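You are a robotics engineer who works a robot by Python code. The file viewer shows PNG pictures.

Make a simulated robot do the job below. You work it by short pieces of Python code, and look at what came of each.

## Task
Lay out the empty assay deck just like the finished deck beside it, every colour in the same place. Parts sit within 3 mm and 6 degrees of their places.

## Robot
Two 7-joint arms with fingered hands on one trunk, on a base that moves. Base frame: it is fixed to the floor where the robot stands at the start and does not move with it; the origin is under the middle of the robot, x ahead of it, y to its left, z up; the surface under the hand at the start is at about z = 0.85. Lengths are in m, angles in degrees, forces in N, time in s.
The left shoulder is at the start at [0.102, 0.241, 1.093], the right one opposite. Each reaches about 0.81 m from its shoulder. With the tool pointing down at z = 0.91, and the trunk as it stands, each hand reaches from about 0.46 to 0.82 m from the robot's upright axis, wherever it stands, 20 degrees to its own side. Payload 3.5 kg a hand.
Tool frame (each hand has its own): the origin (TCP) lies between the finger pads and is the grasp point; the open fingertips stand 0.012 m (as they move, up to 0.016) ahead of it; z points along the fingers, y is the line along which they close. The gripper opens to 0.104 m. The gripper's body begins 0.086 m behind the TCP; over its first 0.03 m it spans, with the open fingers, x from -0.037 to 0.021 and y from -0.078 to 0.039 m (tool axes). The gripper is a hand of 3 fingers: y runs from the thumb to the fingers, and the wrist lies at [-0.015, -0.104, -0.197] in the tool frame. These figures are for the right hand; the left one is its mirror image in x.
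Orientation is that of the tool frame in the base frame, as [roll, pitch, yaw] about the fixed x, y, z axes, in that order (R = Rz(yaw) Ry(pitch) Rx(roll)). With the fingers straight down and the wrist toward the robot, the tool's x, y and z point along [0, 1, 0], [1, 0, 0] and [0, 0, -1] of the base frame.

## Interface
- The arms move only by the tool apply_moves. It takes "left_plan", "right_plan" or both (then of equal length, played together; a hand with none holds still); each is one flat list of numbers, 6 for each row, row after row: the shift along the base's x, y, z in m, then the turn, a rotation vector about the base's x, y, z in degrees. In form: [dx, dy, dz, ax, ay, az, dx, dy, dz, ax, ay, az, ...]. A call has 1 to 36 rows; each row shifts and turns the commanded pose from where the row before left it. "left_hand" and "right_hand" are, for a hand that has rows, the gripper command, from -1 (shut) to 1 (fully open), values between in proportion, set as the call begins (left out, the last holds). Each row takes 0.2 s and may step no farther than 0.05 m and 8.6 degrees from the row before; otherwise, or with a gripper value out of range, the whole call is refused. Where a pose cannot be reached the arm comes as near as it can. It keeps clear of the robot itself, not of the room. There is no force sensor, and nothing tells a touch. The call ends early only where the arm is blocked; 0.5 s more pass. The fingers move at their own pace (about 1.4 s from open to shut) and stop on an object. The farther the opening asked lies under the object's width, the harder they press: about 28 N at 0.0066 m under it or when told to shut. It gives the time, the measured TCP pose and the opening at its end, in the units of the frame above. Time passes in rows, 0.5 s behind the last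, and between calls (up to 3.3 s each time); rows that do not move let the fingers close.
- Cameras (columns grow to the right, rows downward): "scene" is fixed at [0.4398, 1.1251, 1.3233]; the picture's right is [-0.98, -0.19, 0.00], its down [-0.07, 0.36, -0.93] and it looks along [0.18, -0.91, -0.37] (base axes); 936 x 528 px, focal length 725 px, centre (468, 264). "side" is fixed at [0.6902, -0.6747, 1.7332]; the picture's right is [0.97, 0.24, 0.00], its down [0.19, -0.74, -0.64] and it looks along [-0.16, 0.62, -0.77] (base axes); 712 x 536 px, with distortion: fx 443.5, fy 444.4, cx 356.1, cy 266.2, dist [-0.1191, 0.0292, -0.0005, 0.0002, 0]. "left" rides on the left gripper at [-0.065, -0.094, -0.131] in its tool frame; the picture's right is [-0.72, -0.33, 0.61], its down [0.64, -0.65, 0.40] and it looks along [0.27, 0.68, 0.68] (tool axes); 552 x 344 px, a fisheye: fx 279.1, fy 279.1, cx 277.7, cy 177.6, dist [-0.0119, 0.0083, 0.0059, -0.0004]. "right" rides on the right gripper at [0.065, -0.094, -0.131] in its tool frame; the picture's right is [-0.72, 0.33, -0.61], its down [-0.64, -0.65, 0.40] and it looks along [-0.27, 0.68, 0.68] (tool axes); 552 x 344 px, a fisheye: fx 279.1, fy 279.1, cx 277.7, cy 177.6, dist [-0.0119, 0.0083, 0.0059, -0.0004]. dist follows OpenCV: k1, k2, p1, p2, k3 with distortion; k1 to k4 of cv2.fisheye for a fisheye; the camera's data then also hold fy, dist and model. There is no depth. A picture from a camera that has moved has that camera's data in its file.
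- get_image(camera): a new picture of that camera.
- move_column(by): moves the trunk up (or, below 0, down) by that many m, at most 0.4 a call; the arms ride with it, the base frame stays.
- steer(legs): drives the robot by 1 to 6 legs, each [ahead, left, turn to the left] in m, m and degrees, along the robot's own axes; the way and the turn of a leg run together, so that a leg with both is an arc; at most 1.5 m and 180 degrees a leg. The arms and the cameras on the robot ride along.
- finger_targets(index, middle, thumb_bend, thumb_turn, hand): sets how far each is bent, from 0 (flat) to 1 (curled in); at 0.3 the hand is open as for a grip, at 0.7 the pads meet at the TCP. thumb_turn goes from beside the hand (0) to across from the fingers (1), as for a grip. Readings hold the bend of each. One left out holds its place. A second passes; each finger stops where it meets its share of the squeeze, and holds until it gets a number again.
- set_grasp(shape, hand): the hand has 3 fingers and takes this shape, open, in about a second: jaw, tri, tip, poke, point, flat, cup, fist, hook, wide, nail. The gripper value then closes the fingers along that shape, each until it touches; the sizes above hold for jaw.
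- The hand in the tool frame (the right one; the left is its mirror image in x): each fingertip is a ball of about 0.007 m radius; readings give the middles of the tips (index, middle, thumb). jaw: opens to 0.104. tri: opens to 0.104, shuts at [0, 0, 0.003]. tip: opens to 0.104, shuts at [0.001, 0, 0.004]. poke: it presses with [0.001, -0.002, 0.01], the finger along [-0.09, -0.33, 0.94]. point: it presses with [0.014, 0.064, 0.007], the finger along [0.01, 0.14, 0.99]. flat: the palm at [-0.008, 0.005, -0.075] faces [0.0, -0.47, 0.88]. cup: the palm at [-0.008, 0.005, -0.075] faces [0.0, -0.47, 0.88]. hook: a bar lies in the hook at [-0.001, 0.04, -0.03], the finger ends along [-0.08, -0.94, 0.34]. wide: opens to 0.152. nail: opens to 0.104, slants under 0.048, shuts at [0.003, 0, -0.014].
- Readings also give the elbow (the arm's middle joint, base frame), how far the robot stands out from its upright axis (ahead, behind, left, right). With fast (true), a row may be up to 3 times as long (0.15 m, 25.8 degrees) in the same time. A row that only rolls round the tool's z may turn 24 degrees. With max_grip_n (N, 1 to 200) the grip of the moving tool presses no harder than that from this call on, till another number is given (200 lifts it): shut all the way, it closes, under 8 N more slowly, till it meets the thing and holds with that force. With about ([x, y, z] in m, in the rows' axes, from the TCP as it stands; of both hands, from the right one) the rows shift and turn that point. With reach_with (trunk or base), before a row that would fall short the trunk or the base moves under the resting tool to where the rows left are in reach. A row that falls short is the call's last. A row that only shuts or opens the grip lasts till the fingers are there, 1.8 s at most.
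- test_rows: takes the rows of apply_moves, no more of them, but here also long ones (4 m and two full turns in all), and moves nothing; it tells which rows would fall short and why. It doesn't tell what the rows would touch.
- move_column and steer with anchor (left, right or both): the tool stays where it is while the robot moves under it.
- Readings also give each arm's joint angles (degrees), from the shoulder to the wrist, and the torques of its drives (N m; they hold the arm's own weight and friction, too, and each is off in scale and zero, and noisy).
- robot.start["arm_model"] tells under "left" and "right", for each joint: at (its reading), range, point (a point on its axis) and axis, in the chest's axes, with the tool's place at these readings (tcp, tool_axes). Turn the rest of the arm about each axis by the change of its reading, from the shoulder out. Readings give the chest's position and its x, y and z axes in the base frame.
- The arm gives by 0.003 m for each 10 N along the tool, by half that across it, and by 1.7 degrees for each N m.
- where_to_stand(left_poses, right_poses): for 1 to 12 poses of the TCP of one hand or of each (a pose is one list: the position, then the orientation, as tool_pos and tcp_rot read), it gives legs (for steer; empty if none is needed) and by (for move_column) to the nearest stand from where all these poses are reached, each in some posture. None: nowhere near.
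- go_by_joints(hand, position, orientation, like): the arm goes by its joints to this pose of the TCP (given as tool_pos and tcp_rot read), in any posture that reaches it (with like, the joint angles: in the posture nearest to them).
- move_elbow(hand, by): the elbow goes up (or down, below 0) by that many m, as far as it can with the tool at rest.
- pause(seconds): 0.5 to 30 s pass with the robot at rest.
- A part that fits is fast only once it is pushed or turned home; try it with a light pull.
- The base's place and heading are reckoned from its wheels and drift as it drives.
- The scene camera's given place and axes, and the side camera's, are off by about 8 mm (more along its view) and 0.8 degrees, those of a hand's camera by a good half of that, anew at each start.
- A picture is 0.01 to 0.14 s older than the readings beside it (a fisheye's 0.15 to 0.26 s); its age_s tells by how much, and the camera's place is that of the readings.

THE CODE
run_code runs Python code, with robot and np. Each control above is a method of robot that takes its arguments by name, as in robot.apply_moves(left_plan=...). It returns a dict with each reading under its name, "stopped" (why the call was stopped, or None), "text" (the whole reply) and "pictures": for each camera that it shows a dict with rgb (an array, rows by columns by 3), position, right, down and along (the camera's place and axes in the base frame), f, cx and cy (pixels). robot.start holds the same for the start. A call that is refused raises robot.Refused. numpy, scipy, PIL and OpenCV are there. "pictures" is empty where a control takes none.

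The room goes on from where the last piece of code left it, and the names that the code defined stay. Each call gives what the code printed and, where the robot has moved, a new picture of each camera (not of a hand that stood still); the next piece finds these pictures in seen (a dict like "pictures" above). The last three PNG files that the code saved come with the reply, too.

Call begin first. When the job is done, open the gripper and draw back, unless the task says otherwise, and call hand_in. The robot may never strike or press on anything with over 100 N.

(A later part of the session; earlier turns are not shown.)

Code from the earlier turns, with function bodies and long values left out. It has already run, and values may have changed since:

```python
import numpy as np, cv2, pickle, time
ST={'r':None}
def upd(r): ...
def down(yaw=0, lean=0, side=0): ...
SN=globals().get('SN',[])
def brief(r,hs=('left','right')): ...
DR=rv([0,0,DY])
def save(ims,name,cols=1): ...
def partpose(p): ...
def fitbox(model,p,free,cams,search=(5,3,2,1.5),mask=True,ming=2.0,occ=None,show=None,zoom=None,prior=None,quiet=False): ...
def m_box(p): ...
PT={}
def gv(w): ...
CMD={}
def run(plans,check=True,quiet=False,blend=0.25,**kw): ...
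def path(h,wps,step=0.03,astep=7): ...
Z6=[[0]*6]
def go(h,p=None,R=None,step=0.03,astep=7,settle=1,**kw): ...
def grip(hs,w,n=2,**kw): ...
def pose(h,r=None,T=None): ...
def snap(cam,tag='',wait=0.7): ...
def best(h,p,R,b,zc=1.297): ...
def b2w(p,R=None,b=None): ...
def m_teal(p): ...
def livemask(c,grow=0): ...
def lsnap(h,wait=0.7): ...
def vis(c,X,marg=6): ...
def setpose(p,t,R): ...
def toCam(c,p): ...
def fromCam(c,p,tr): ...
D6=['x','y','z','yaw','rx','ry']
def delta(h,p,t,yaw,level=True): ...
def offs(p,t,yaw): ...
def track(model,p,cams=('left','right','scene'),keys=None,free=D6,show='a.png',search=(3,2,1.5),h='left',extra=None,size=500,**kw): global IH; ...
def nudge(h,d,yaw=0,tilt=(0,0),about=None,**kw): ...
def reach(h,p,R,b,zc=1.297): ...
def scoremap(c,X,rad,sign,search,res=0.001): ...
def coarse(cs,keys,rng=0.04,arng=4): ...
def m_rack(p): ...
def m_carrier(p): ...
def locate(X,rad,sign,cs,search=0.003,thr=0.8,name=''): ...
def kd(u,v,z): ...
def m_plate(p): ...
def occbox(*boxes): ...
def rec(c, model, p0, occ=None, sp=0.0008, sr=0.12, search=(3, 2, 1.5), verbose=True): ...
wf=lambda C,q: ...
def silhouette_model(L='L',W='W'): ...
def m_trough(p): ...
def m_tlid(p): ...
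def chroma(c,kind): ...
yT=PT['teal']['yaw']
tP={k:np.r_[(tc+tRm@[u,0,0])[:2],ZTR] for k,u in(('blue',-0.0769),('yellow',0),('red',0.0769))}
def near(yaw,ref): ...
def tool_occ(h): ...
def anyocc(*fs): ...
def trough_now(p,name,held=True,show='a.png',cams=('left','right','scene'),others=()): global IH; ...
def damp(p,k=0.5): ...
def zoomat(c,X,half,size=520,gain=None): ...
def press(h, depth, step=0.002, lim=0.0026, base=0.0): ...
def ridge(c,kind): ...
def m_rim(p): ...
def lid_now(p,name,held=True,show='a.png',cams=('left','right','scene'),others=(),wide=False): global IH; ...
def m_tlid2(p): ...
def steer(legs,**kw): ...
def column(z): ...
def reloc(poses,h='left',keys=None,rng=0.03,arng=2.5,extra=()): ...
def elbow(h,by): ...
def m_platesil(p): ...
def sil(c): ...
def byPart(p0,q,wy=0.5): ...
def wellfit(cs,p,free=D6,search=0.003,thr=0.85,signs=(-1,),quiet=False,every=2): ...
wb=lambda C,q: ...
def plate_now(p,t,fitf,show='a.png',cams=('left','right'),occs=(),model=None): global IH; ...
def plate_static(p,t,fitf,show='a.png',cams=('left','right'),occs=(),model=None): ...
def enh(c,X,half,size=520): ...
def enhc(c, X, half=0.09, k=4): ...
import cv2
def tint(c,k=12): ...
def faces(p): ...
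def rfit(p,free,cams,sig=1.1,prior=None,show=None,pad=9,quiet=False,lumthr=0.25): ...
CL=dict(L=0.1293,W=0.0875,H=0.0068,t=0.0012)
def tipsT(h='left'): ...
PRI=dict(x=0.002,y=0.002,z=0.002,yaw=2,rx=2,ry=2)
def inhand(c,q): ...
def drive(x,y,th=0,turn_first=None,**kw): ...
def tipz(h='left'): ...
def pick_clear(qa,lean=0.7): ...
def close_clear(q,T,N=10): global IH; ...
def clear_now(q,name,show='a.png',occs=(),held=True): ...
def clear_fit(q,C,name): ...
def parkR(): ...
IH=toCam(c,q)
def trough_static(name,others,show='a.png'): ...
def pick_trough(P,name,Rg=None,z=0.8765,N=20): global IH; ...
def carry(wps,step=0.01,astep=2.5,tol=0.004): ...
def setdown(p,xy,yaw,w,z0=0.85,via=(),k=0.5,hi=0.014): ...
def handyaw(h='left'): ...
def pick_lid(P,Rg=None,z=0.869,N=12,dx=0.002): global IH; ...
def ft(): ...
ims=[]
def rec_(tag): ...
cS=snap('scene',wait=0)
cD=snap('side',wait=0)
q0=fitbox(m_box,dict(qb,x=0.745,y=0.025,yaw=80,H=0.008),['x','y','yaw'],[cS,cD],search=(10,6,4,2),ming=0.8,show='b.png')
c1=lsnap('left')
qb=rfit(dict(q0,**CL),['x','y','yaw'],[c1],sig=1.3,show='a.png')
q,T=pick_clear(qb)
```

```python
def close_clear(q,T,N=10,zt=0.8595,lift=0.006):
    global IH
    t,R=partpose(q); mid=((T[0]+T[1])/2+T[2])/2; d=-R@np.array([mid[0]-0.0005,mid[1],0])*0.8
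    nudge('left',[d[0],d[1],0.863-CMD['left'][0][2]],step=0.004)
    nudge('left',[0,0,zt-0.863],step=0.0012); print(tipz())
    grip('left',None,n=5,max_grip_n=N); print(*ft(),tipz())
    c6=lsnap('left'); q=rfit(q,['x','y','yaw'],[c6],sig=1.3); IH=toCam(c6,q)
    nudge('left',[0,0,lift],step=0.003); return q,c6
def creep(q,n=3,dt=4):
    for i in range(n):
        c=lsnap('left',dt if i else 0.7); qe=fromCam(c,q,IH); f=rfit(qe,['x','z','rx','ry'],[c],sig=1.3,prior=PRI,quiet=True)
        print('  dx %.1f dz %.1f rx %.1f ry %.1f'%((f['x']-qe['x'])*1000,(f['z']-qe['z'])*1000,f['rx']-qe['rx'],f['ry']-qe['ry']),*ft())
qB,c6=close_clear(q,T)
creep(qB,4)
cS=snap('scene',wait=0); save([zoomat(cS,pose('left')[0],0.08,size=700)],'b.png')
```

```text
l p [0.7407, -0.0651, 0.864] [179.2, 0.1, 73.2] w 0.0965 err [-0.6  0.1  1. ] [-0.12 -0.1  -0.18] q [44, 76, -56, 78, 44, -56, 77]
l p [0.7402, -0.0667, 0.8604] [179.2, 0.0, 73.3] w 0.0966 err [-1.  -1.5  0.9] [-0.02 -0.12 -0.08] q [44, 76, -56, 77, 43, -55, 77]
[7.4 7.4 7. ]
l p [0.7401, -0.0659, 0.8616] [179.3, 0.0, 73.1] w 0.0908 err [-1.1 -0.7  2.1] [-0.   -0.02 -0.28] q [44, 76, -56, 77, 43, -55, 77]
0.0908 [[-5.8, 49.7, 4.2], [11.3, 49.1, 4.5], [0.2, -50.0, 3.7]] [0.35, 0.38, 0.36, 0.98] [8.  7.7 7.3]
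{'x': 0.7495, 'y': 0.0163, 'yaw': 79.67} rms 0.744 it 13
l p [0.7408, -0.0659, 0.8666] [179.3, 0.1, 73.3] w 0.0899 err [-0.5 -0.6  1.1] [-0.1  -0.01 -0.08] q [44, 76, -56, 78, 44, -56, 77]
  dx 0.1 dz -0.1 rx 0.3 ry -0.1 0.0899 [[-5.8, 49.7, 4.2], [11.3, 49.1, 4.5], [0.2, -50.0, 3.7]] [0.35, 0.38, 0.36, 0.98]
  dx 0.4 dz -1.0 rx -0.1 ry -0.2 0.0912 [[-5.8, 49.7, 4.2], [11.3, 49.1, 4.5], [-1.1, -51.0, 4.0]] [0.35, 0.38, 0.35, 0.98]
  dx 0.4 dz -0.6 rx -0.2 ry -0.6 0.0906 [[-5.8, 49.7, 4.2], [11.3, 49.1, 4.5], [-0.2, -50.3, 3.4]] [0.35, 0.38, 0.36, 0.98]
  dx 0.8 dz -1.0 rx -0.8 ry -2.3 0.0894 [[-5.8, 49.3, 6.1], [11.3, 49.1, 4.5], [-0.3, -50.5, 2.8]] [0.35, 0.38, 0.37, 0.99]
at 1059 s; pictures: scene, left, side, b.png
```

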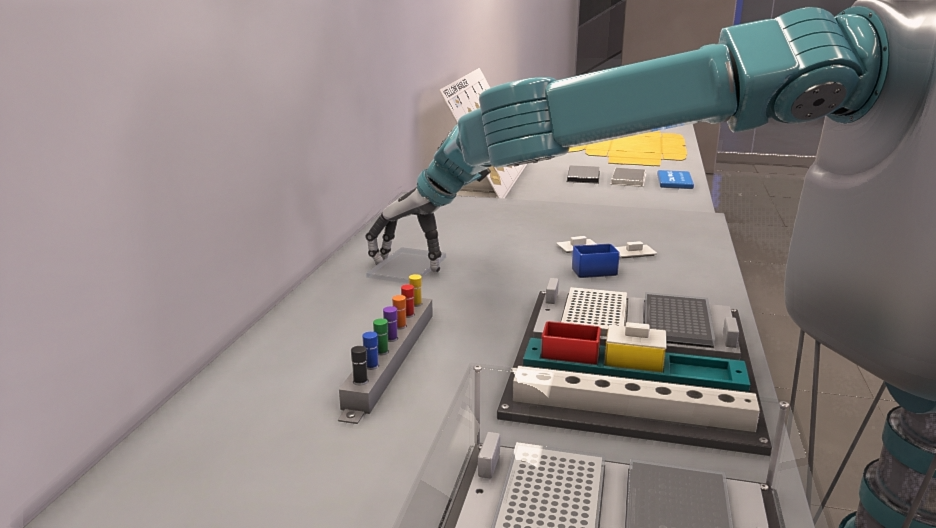

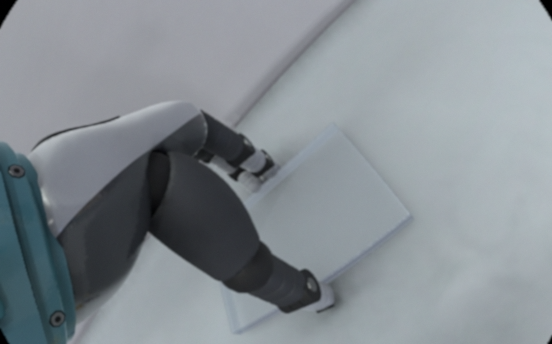

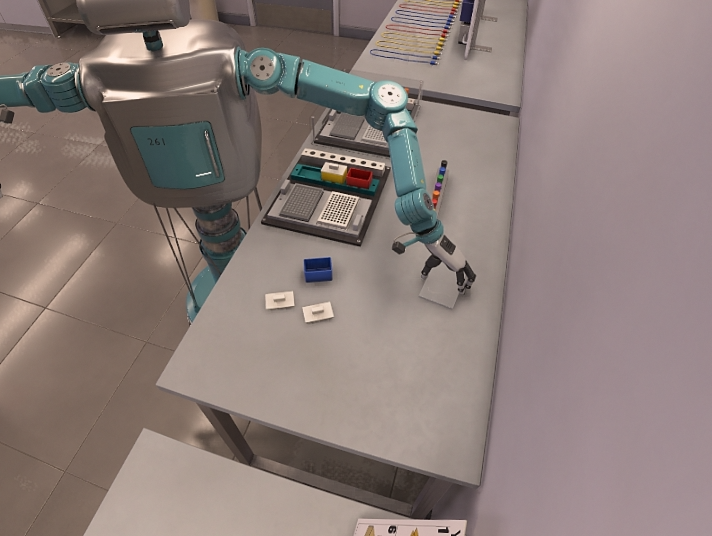

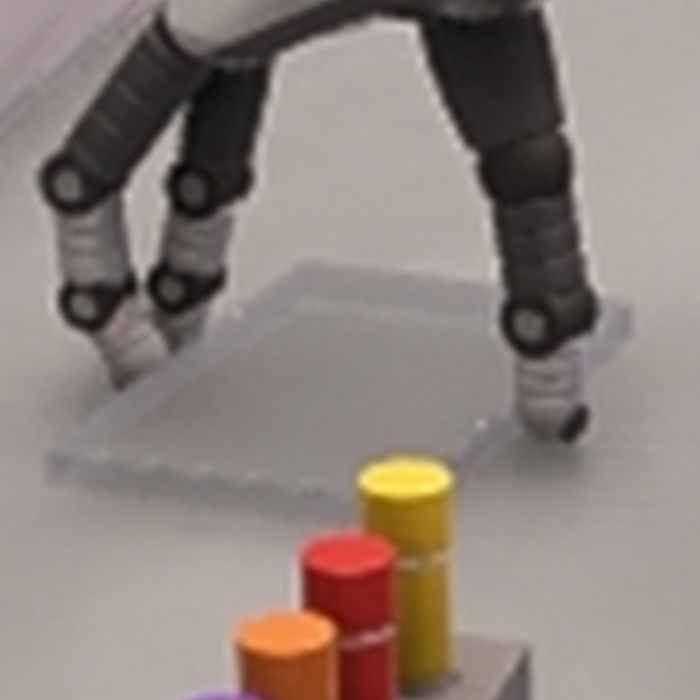

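```python
nudge('left',[0,0,-0.0045],step=0.002)
ims=[]
ids=[256,261,275,277,285,263,400,len(SN)-2]
for i in ids:
    s=SN[i]['st']; print(i,SN[i]['cam'],s['left_grip_width'],s['left_bend'],s['left_joint angles'])
    im=cv2.resize(SN[i]['rgb'][100:210,190:300],(390,390),interpolation=cv2.INTER_CUBIC); im=np.ascontiguousarray(im); cv2.putText(im,str(i),(5,20),0,0.7,(0,255,0),2); ims.append(im)
save(ims,'a.png',4)
```

```text
l p [0.742, -0.0663, 0.8608] [179.4, 0.1, 73.2] w 0.0885 err [ 0.8 -0.9 -0.2] [-0.08  0.09 -0.18] q [44, 76, -56, 77, 43, -56, 77]
256 left 0.1007 [0.31, 0.3, 0.3, 0.97] [-44.9, 135.0, -41.4, 104.6, 157.4, 26.3, 22.5]
261 left 0.0968 [0.32, 0.32, 0.34, 0.98] [-52.6, 126.0, -31.8, 98.6, 163.2, 28.6, 11.2]
275 left 0.0954 [0.32, 0.32, 0.35, 0.97] [57.8, 6.0, -70.4, 56.5, 26.2, -52.4, 46.0]
277 left 0.0822 [0.37, 0.37, 0.4, 0.98] [57.7, 6.4, -69.9, 57.9, 25.6, -53.5, 46.2]
285 left 0.081 [0.38, 0.37, 0.4, 0.99] [27.9, 78.1, -63.7, 126.2, 17.3, -48.3, 71.1]
263 left 0.0894 [0.35, 0.38, 0.37, 0.98] [-53.7, 126.8, -31.7, 98.8, 162.7, 29.1, 12.8]
400 left 0.0908 [0.35, 0.38, 0.36, 0.98] [50.8, 105.2, -105.4, 65.8, 110.6, -8.9, 31.3]
418 left 0.0894 [0.35, 0.38, 0.37, 0.99] [44.3, 76.1, -55.9, 77.7, 43.5, -55.9, 76.7]
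at 1060 s; pictures: scene, left, side, a.png
```

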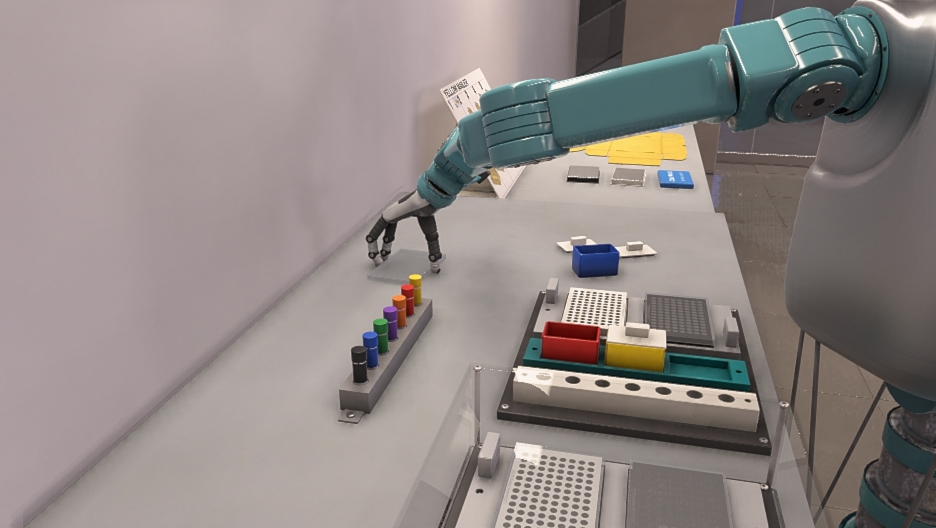

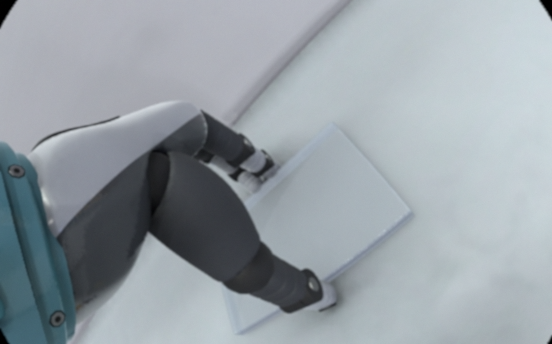

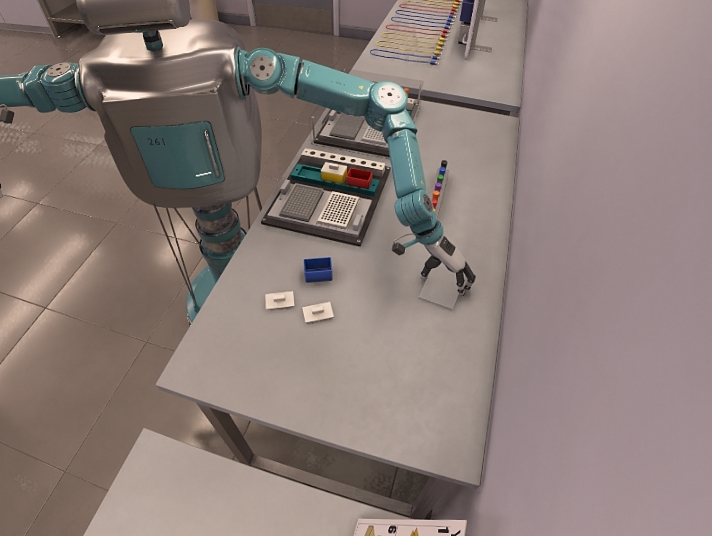

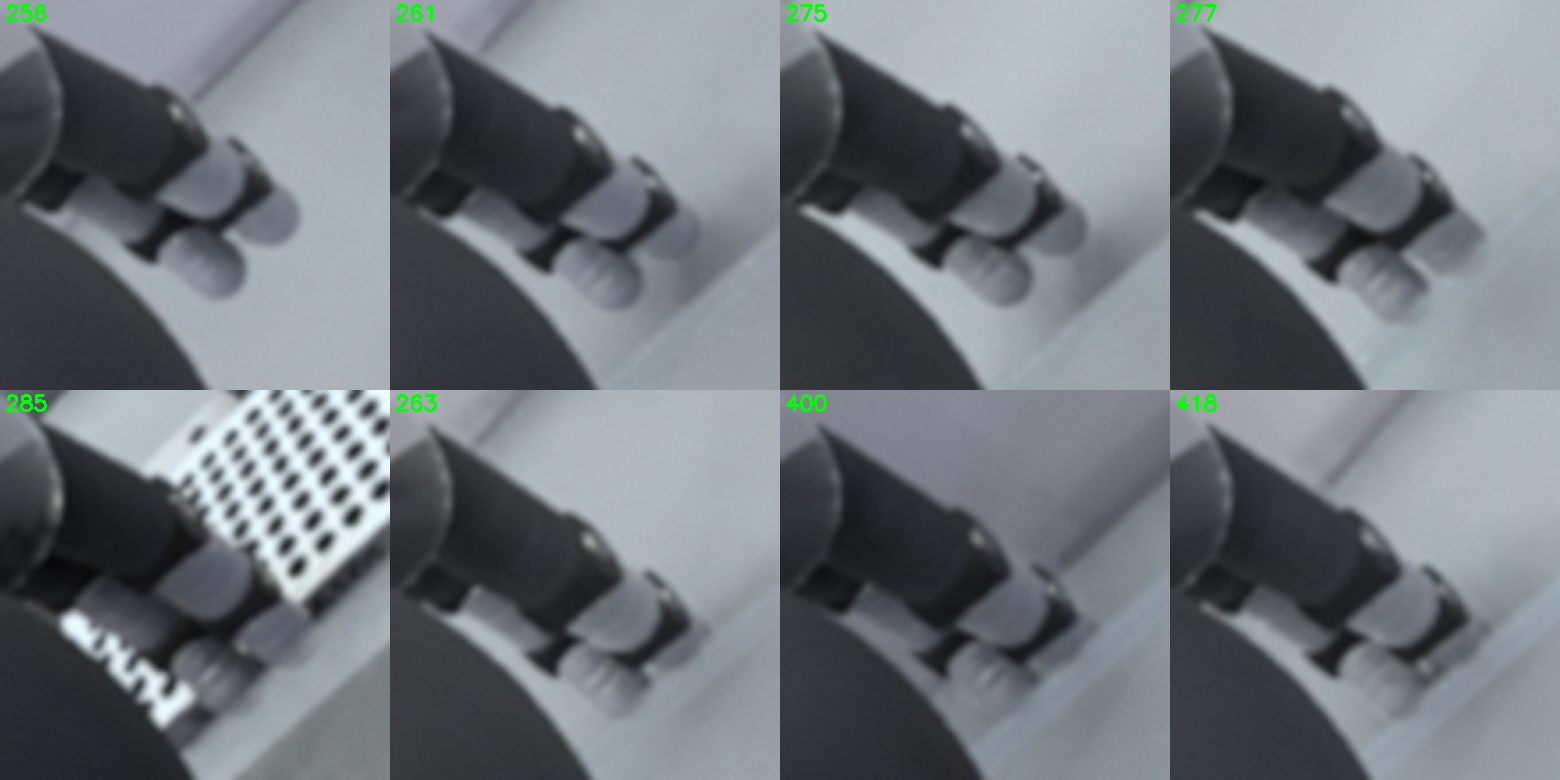

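```python
P0=CMD['left'][0].copy(); R0=down(handyaw(),1.2)
def trial(z,N,w=None,R=R0,pre=0.097):
    grip('left',pre,n=3,quiet=True); go('left',[P0[0],P0[1],z],R,step=0.002,quiet=True,blend=0)
    a=tipz(); grip('left',w,n=5,max_grip_n=N,quiet=True); print('z %.4f N %d'%(z,N),a,'->',tipz(),*ft(),'lag %.1f'%((pose('left')[0]-CMD['left'][0])[2]*1000))
trial(0.8612,10)
trial(0.8604,10)
trial(0.8604,16)
trial(0.8596,16)
```

```text
z 0.8612 N 10 [6.8 7.1 6.6] -> [6.8 8.7 7. ] 0.0862 [[-5.6, 50.0, 5.0], [10.9, 50.3, 3.1], [-0.8, -48.0, 2.9]] [0.37, 0.37, 0.38, 0.98] lag -0.4
z 0.8604 N 10 [5.7 8.4 6.2] -> [9.5 9.8 8.3] 0.0904 [[-6.2, 51.3, 4.5], [11.0, 50.3, 4.2], [0.3, -48.7, 3.8]] [0.35, 0.37, 0.36, 0.98] lag 2.6
z 0.8604 N 16 [5.  8.2 6.3] -> [5.4 7.4 6.4] 0.0919 [[-5.4, 48.1, 6.5], [11.0, 48.2, 4.6], [-0.1, -49.4, 3.8]] [0.37, 0.39, 0.33, 0.98] lag 0.7
z 0.8596 N 16 [6.3 7.7 5.8] -> [7.6 8.3 7.1] 0.0899 [[-6.1, 46.6, 5.1], [10.5, 47.6, 4.4], [0.5, -51.7, 3.9]] [0.38, 0.4, 0.34, 0.98] lag 2.3
at 1074 s; pictures: scene, side
```

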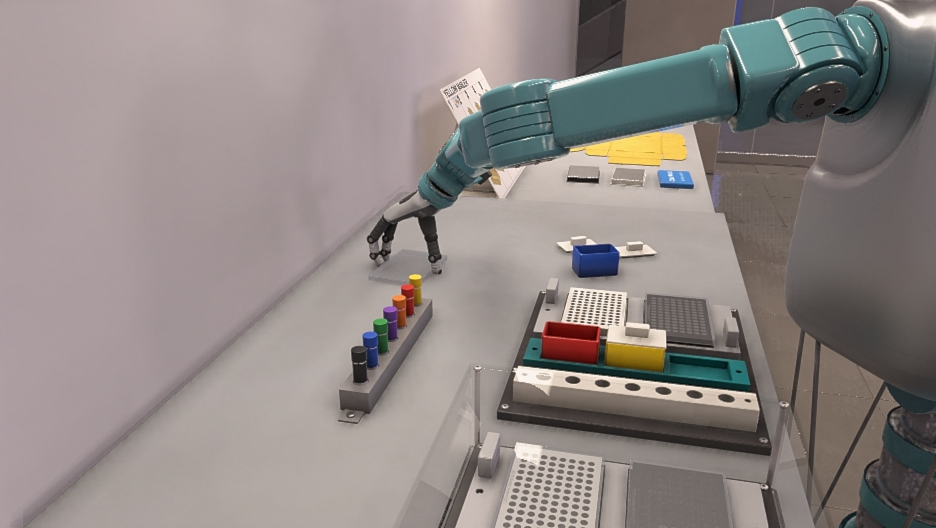

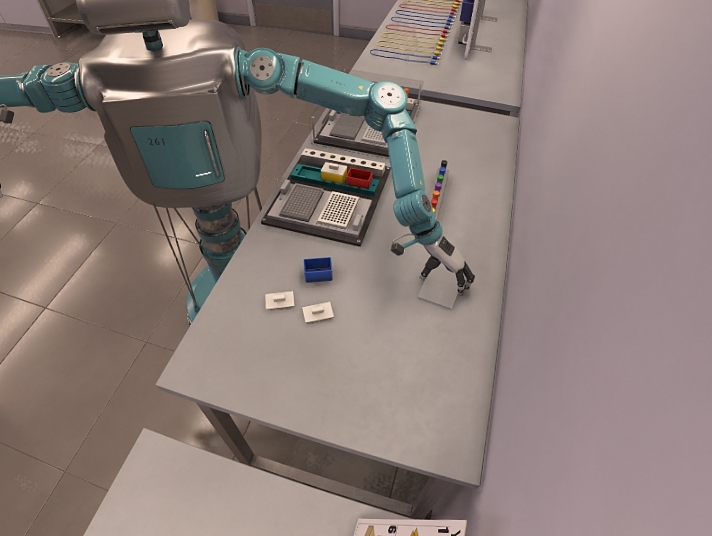

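```python
trial(0.8620,10,pre=0.102)
c6=lsnap('left'); qB=rfit(qB,['x','y','yaw'],[c6],sig=1.3); IH=toCam(c6,qB)
nudge('left',[0,0,0.005],step=0.003)
creep(qB,4)
```

```text
z 0.8620 N 10 [9.2 7.8 8.7] -> [9.3 9.  8.4] 0.0828 [[-5.5, 49.3, 3.5], [11.2, 50.8, 3.9], [-0.8, -47.5, 2.6]] [0.37, 0.37, 0.4, 0.98] lag -0.1
{'x': 0.7516, 'y': 0.0154, 'yaw': 79.68} rms 0.698 it 13
l p [0.7414, -0.0665, 0.8671] [179.0, -0.1, 73.2] w 0.0828 err [ 0.2 -1.2  0.1] [ 0.14  0.18 -0.18] q [44, 76, -56, 78, 43, -56, 77]
  dx 0.7 dz -0.8 rx -0.2 ry -0.5 0.0828 [[-5.5, 49.3, 3.5], [11.2, 50.8, 3.9], [-0.8, -47.5, 2.6]] [0.37, 0.37, 0.4, 0.98]
  dx 0.5 dz -0.7 rx -0.1 ry -0.2 0.0824 [[-5.5, 49.3, 3.5], [11.2, 50.8, 3.9], [-0.8, -47.5, 2.6]] [0.37, 0.37, 0.4, 0.98]
  dx 0.2 dz -1.0 rx -0.1 ry -0.2 0.083 [[-5.5, 49.3, 3.5], [11.3, 49.6, 4.3], [-0.8, -47.5, 2.6]] [0.37, 0.37, 0.39, 0.99]
  dx 0.0 dz -0.7 rx -0.0 ry -0.1 0.083 [[-5.5, 49.3, 3.5], [11.3, 49.6, 4.3], [-0.8, -47.5, 2.6]] [0.37, 0.37, 0.39, 0.99]
at 1093 s; pictures: scene, left, side
```

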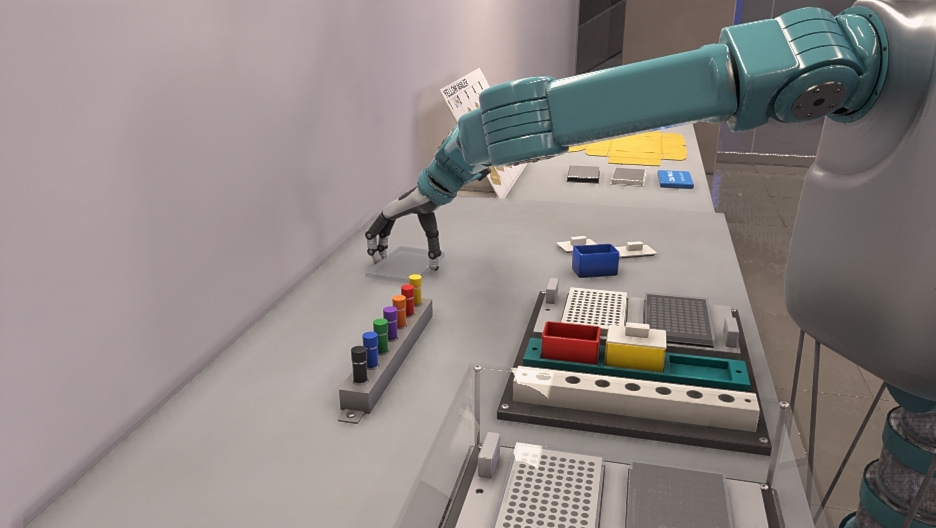

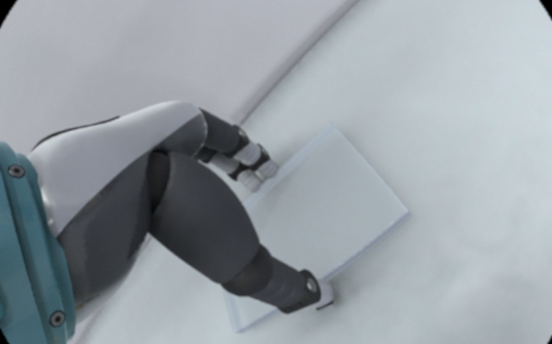

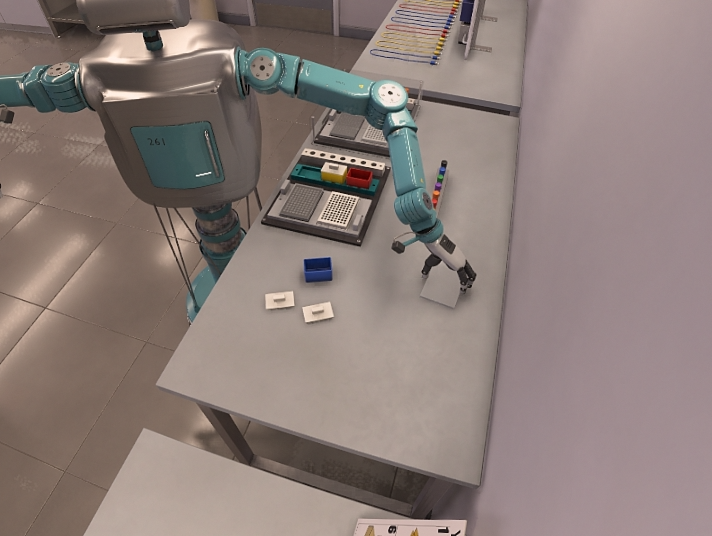

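```python
c=lsnap('left',0); qe=fromCam(c,qB,IH)
nudge('left',[0,0,0.005]); c=lsnap('left'); qe=fromCam(c,qB,IH)
pc,Rc=delta('left',qe,np.array([0.58,-0.01,0.859]),74)
carry([(np.array([0.66,0.0,pc[2]]),Rc),(pc,Rc)],tol=0.006)
nudge('left',[0,0,-0.006],step=0.003); press('left',0.004,step=0.0013,lim=0.0016)
grip('left',0.10,n=4); nudge('left',[0,0,0.05],step=0.012)
c=lsnap('left'); PT['clearB']=rfit(dict(qB,x=0.58,y=-0.01,yaw=74,z=0.85),['x','y','yaw'],[c],sig=1.3)
```

```text
l p [0.7406, -0.0659, 0.8713] [178.9, -0.1, 73.2] w 0.0837 err [-0.7 -0.7 -0.7] [ 0.12  0.08 -0.18] q [44, 77, -56, 79, 43, -57, 77]
l p [0.6514, -0.0719, 0.8686] [178.4, 0.1, 67.5] w 0.0818 err [ 0.1 -0.2 -1.7] [-0.1  -0.35 -0.18] q [40, 80, -56, 100, 36, -63, 90]
l p [0.5691, -0.0752, 0.8712] [178.6, 0.2, 67.6] w 0.0818 err [ 0.8 -2.5  0.9] [-0.14 -0.13 -0.08] q [38, 78, -56, 114, 30, -77, 100]
l p [0.5672, -0.0731, 0.8635] [178.6, 0.2, 67.6] w 0.0824 err [-1.5 -0.  -1.1] [-0.11 -0.1  -0.06] q [38, 77, -56, 114, 29, -76, 101]
  pressed 4.0 of 4.0 mm, lag [np.float64(0.2), np.float64(1.2), np.float64(1.2), np.float64(1.1)]
l p [0.5687, -0.0725, 0.8601] [178.6, 0.2, 67.7] w 0.0986 err [-0.   0.7 -0.5] [-0.11 -0.1   0.04] q [37, 77, -57, 113, 29, -76, 101]
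l p [0.5682, -0.0725, 0.9108] [178.6, 0.2, 67.7] w 0.0964 err [-0.5  0.7  0.2] [-0.11 -0.1   0.04] q [41, 81, -53, 118, 35, -80, 98]
{'x': 0.5814, 'y': -0.0094, 'yaw': 73.91} rms 0.683 it 13
at 1106 s; pictures: scene, left, side
```

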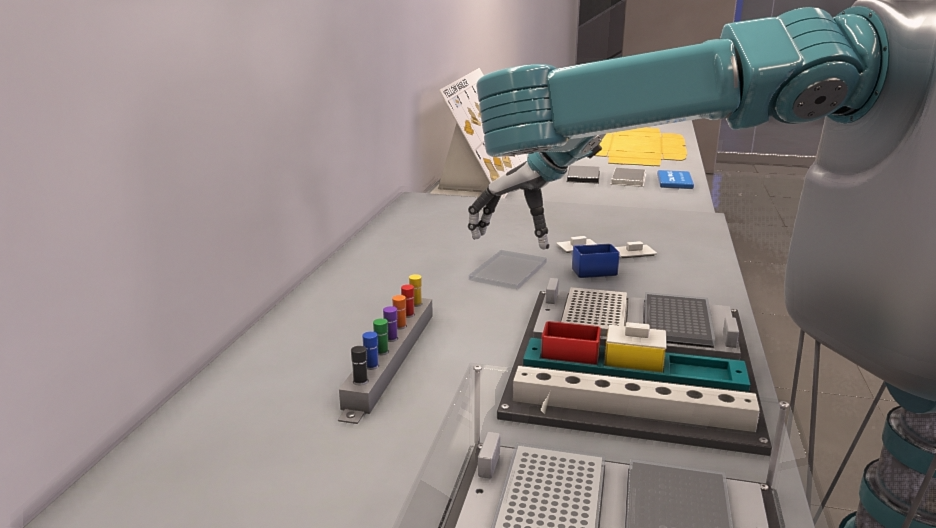

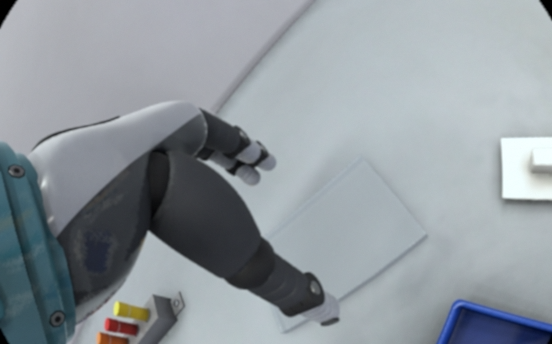

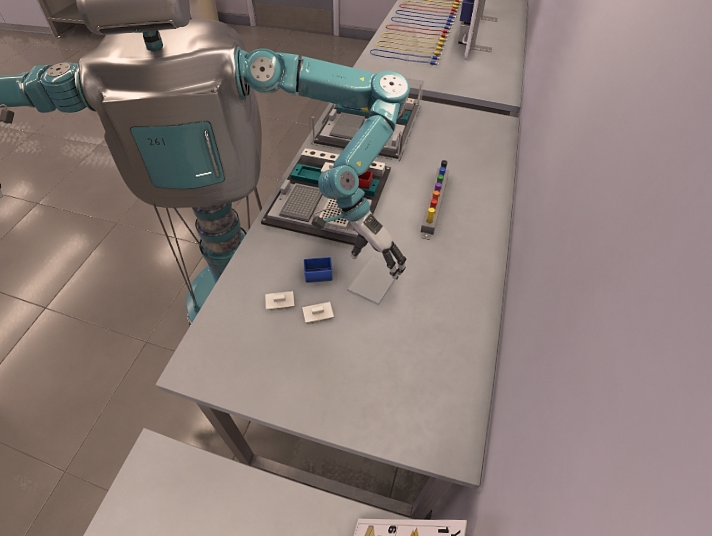

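```python
run({'left':path('left',[(CMD['left'][0]+[0,0,0.08],down(-40)),b2w([0.46,0.36,1.06],down(-20))])+Z6})
column(1.297)
drive(-0.04,-0.05,0); brief(ST['r'])
v,Rv=b2w([0.45,-0.24,1.10],down(5)); go('right',v,Rv); go('right',[0.43,-0.02,1.02],down(35))
cs=reloc([([0.42,0.38,1.02],down(-60))],extra=('right',))
```

```text
l p [0.4603, -0.1348, 1.0627] [-179.9, 0.0, -6.2] w 0.0964 err [-0.1  0.3  2.7] [ 0.1 -0.  -0. ] q [62, 81, -44, 118, 82, -67, 15]
chest [0.0121, 0.2018, 1.2974]
base [-0.041 -0.044  0.661]
t=1117 | l p=[0.4335, 0.2827, 1.0588] e=[-180.0, 0.1, 66.9] w=0.0964 q=[51, 78, -49, 114, 73, -56, 15] | r p=[0.2963, -0.4236, 1.131] e=[-179.9, 0.0, 77.3] w=0.0395 q=[85, 94, -73, 142, -115, 75, -119]
r p [0.3869, -0.3117, 1.0991] [179.9, 0.2, 92.0] w 0.0395 err [ 0.6 -2.4 -0.9] [-0.19 -0.12 -0.1 ] q [81, 65, -75, 130, -124, 77, -119]
r p [0.4202, -0.0534, 1.0198] [-179.8, 0.2, 121.6] w 0.0395 err [-0.7 -1.2 -0.2] [-0.28  0.05  0.16] q [78, 22, -86, 105, -134, 68, -127]
coarse: score 8.5 of 15, turn -0.25 shift 0.000 0.008
TW [ 0.0082 -0.0029  3.8   ]
  428 S3:0.3 TDn:0.2 H0:0.1 H1:0.1 H2:0.2 H3:0.1 H4:0.3 H5:0.3 Hn:0.1 e [ 0.1 -0.1  0.5] [-0.05 -0.06 -0.02]
  429 S1:0.1 TDf:0.1 e [-0.1  0.1 -0. ] [0.   0.01 0.04]
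base [-0.039 -0.053  0.9  ]
at 1124 s; pictures: scene, right, left, side
```

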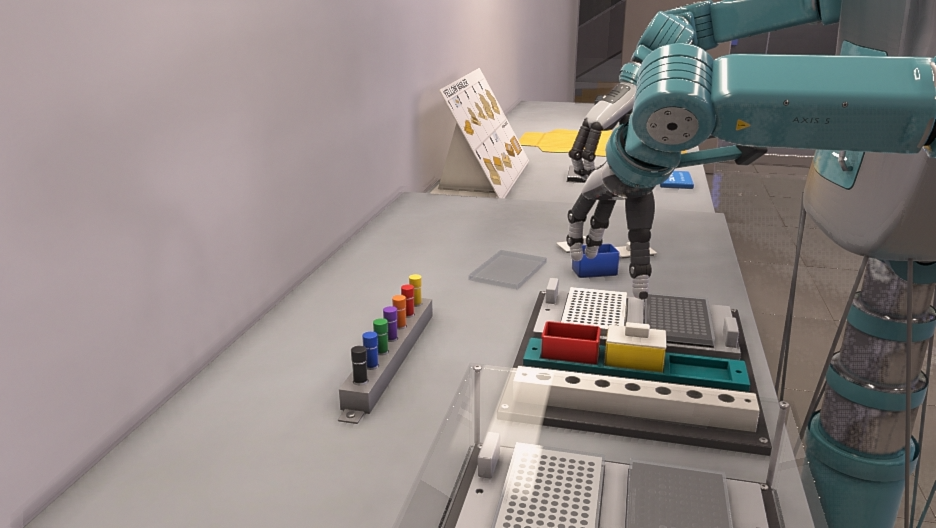

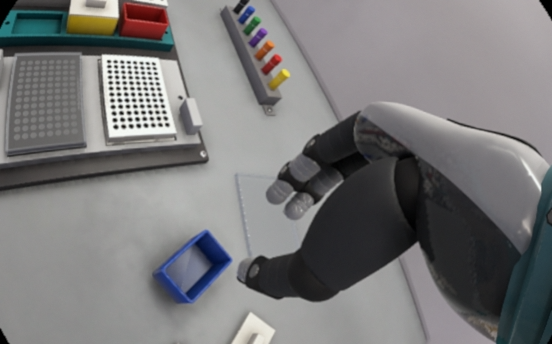

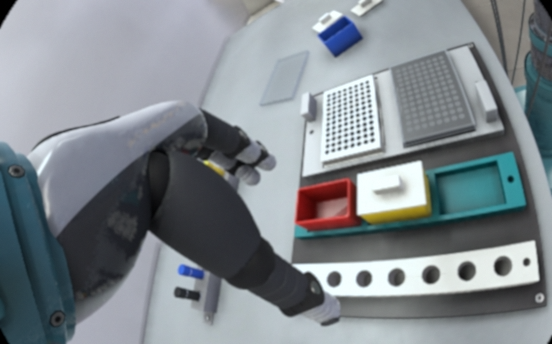

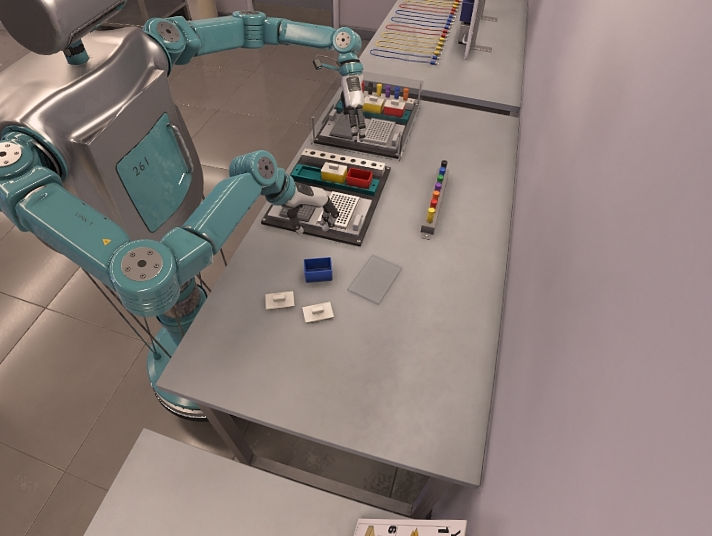

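```python
go('right',[0.42,-0.27,1.03],down(20))
P=PT['blue']
go('left',[0.44,0.15,1.0],down(-65),left_hand=gv(0.066)); go('left',[P['x'],P['y']+0.01,0.95],down(P['yaw']-90))
c=lsnap('left'); cR=lsnap('right',0)
P=fitbox(m_box,P,['x','y','yaw'],[chroma(c,'blue')],search=(6,4,2,1.5),occ=tool_occ('left'))
p=pick_trough(P,'blue',down(P['yaw']-90,0.7),z=0.877,N=18)
c=lsnap('left',0); cR=lsnap('right',0)
p=fitbox(m_box,p,D6,[chroma(k,'blue') for k in (c,cR)],search=(4,3,2,1.5),occ=tool_occ('left'),show='a.png',prior=dict(x=0.002,y=0.002,z=0.001,yaw=3,rx=1,ry=1)); IH=toCam(c,p)
```

```text
r p [0.3928, -0.2944, 1.0291] [179.9, -0.4, 106.3] w 0.0395 err [-0.3 -0.7 -0.9] [0.41 0.04 0.1 ] q [75, 64, -82, 124, -129, 60, -131]
l p [0.44, 0.1247, 1.0016] [-179.9, -0.1, 21.5] w 0.0682 err [-1.   0.7  1.6] [ 0.13 -0.05  0.3 ] q [56, 51, -56, 100, 84, -63, -28]
l p [0.4267, -0.0442, 0.9525] [-179.9, 0.0, 16.7] w 0.0682 err [-1.5  0.3  2.5] [ 0.09  0.04 -0.18] q [57, 26, -66, 92, 67, -60, -16]
{'x': 0.4387, 'y': -0.034, 'z': 0.85, 'yaw': 20.88, 'L': 0.0662, 'W': 0.0426, 'H': 0.0412, 't': 0.0016, '_n': 81, '_med': 0.3228, 'rx': 0, 'ry': 0}
l p [0.4249, -0.0593, 0.9118] [179.3, 0.0, 16.8] w 0.0682 err [-1.2  0.6  0.8] [ 0.    0.   -0.28] q [54, 23, -68, 86, 65, -55, -18]
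tips in part frame [[-9.9, -39.7, 58.6], [6.8, -40.7, 58.4], [-3.0, 39.8, 58.0]]
l p [0.4256, -0.059, 0.8765] [179.3, 0.0, 16.8] w 0.0682 err [-2.1 -0.1 -0.7] [ 0.    0.   -0.21] q [51, 22, -68, 81, 64, -51, -22]
l p [0.4256, -0.0588, 0.8767] [179.3, 0.0, 16.8] w 0.0363 err [-2.1  0.1 -0.5] [ 0.    0.   -0.21] q [51, 22, -68, 81, 64, -51, -22]
l p [0.4262, -0.0571, 0.8922] [179.3, -0.1, 16.8] w 0.0363 err [-1.6  1.8 -0. ] [ 0.04 -0.09 -0.21] q [52, 22, -68, 83, 64, -53, -21]
{'x': 0.4384, 'y': -0.0307, 'z': 0.8642, 'yaw': 22.25, 'L': 0.0662, 'W': 0.0426, 'H': 0.0412, 't': 0.0016, '_n': 40, '_med': 0.1631, 'rx': -0.1, 'ry': 0.93}
{'x': 0.4401, 'y': -0.0322, 'z': 0.8651, 'yaw': 20.7875, 'rx': -0.1472, 'ry': -0.0336}
[[-5.7, 23.2, 3.8], [10.4, 22.8, 2.8], [-0.1, -30.5, 2.6]] [0.58, 0.58, 0.55, 1.0]
{'x': 0.4378, 'y': -0.0301, 'z': 0.8656, 'yaw': 22.0, 'L': 0.0662, 'W': 0.0426, 'H': 0.0412, 't': 0.0016, '_n': 87, '_med': 0.2136, 'rx': 0.12, 'ry': 1.45}
at 1138 s; pictures: scene, right, left, side, a.png
```

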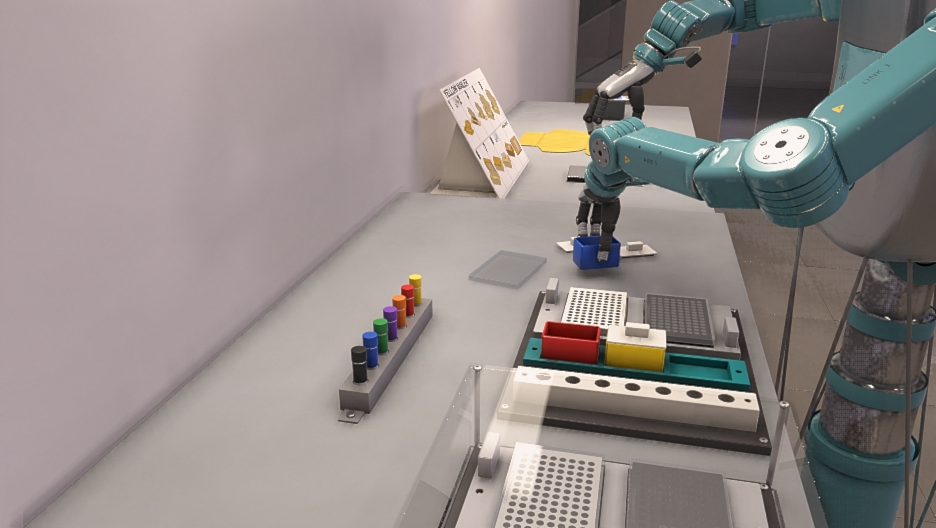

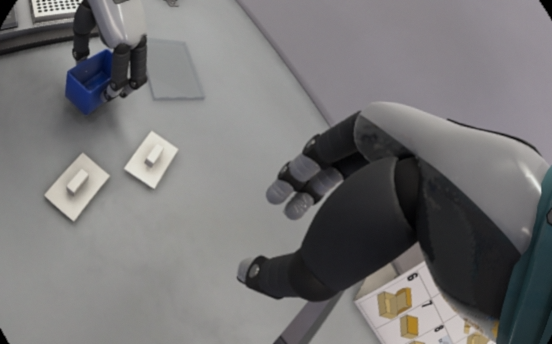

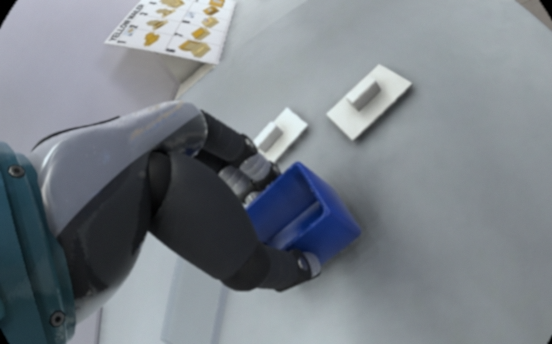

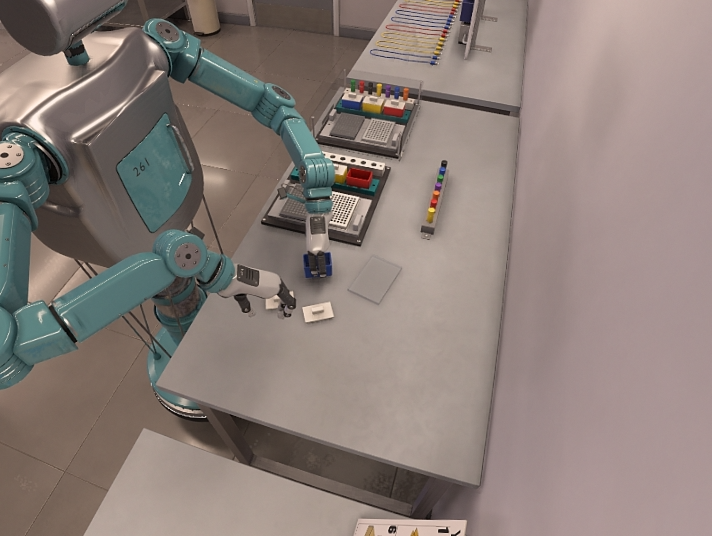

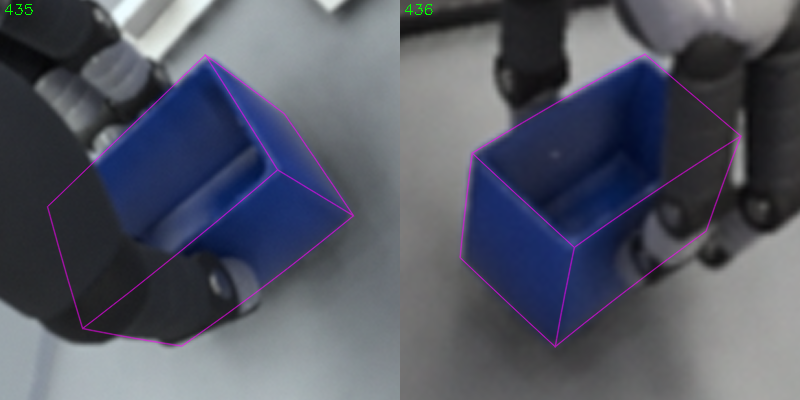

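```python
def shiftpx(ca,cb,box):
    u0,v0,u1,v1=box; a=ca['rgb'][v0:v1,u0:u1].astype(np.float32); b=cb['rgb'][v0:v1,u0:u1].astype(np.float32)
    return np.round(cv2.phaseCorrelate(a[...,2]-a[...,0],b[...,2]-b[...,0],cv2.createHanningWindow((u1-u0,v1-v0),cv2.CV_32F))[0],2)
c2=lsnap('left',8); print(*ft()); print(shiftpx(c,c2,(270,150,375,260)))
save([np.dstack([c['rgb'][130:310,220:400,2],c2['rgb'][130:310,220:400,2],c2['rgb'][130:310,220:400,2]]).repeat(3,0).repeat(3,1)],'a.png')
```

```text
0.0366 [[-4.7, 22.5, 4.3], [10.4, 22.8, 2.8], [-0.1, -30.5, 2.6]] [0.58, 0.58, 0.55, 1.0]
[-0.61  0.28]
at 1146 s; pictures: scene, side, a.png
```

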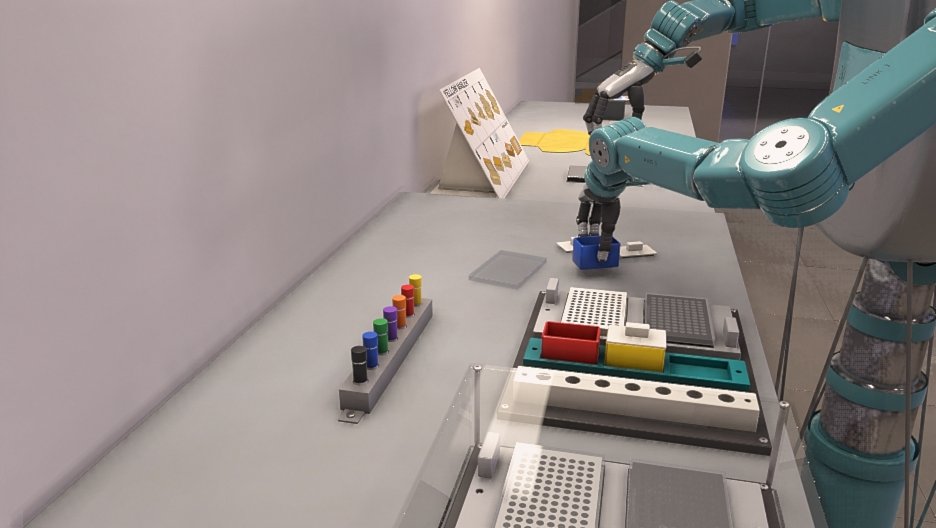

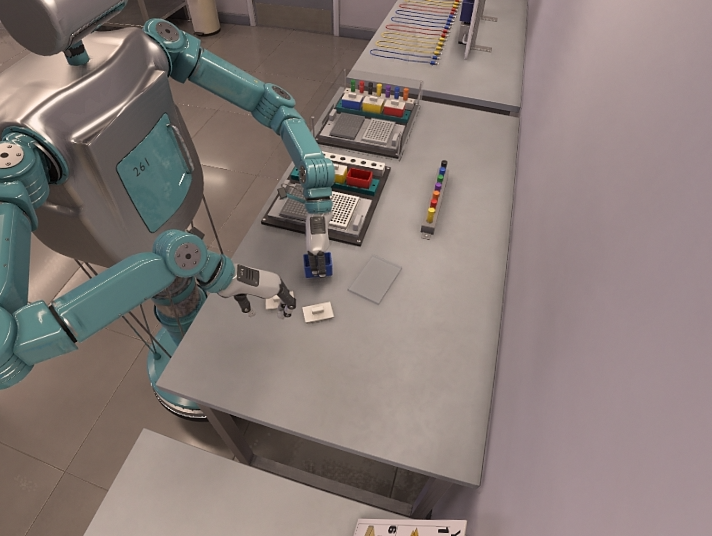

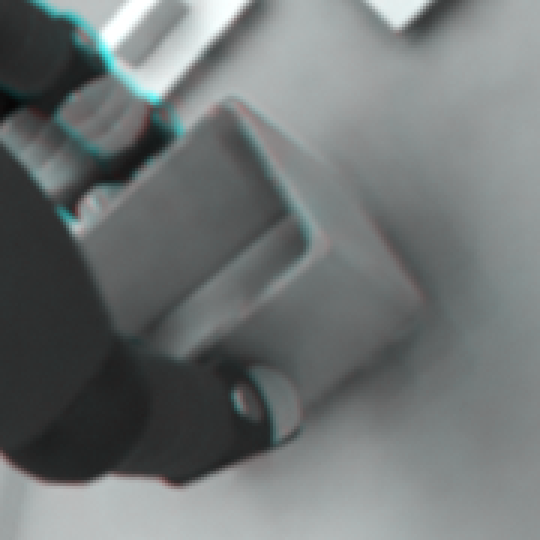

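```python
p=fromCam(c2,p,IH)
pc,Rc=delta('left',damp(p),tP['blue']+[0,0,0.045],yT)
w0=ST['r']['left_grip_width']
run({'left':path('left',[(np.r_[CMD['left'][0][:2],pc[2]],None),([0.32,0.10,pc[2]],Rc),(pc-DR@[0.002,0,0],Rc)],0.015,4)+Z6})
assert abs(ST['r']['left_grip_width']-w0)<0.004
go('right',[0.36,0.08,1.0],down(38))
p,C=trough_now(p,'blue',others=[PT['yellow'],PT['red']])
pc,Rc=delta('left',damp(p),tP['blue']+[0,0,0.014],yT); go('left',pc,Rc,step=0.01)
p,C=trough_now(p,'blue',others=[PT['yellow'],PT['red']],show='b.png')
```

```text
l p [0.3172, 0.2969, 0.9422] [178.8, -0.5, -7.6] w 0.0351 err [1.1 2.1 0.9] [-0.44  0.26 -0.19] q [37, 77, -53, 98, 116, -67, -90]
r p [0.3568, 0.0604, 0.9994] [-179.7, 0.0, 124.1] w 0.0395 err [ 0.2  1.  -0.6] [-0.18  0.24 -0.1 ] q [74, 3, -90, 100, -142, 75, -116]
  rec left [-0.3  0.  -0. ] [ 0.   -0.   -0.24] n 80 med 0.27
  rec right [0.2 0.2 0.1] [-0.   -0.01  0.02] n 130 med 0.21
  off u 0.61 v 1.79 z 45.61 mm, yaw -0.20 rx -0.15 ry 0.82
  off u 0.44 v 2.12 z 45.54 mm, yaw -0.19 rx 0.27 ry 0.66
  n 181 med 0.22
l p [0.3158, 0.2944, 0.9102] [179.1, -1.0, -7.0] w 0.0351 err [0.3 1.  0.2] [ 0.09 -0.    0.27] q [37, 74, -58, 95, 115, -63, -93]
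  rec left [ 0.2 -0.3 -0.1] [ 0.   -0.   -0.38] n 60 med 0.21
  rec right [0.3 0.  0.2] [-0.   -0.01  0.12] n 96 med 0.19
  off u 0.45 v 0.47 z 13.61 mm, yaw 0.15 rx 0.30 ry 0.35
  off u -0.10 v 1.50 z 13.66 mm, yaw 0.76 rx 3.70 ry -0.09
  n 181 med 0.21
at 1159 s; pictures: scene, right, left, side, a.png, b.png
```

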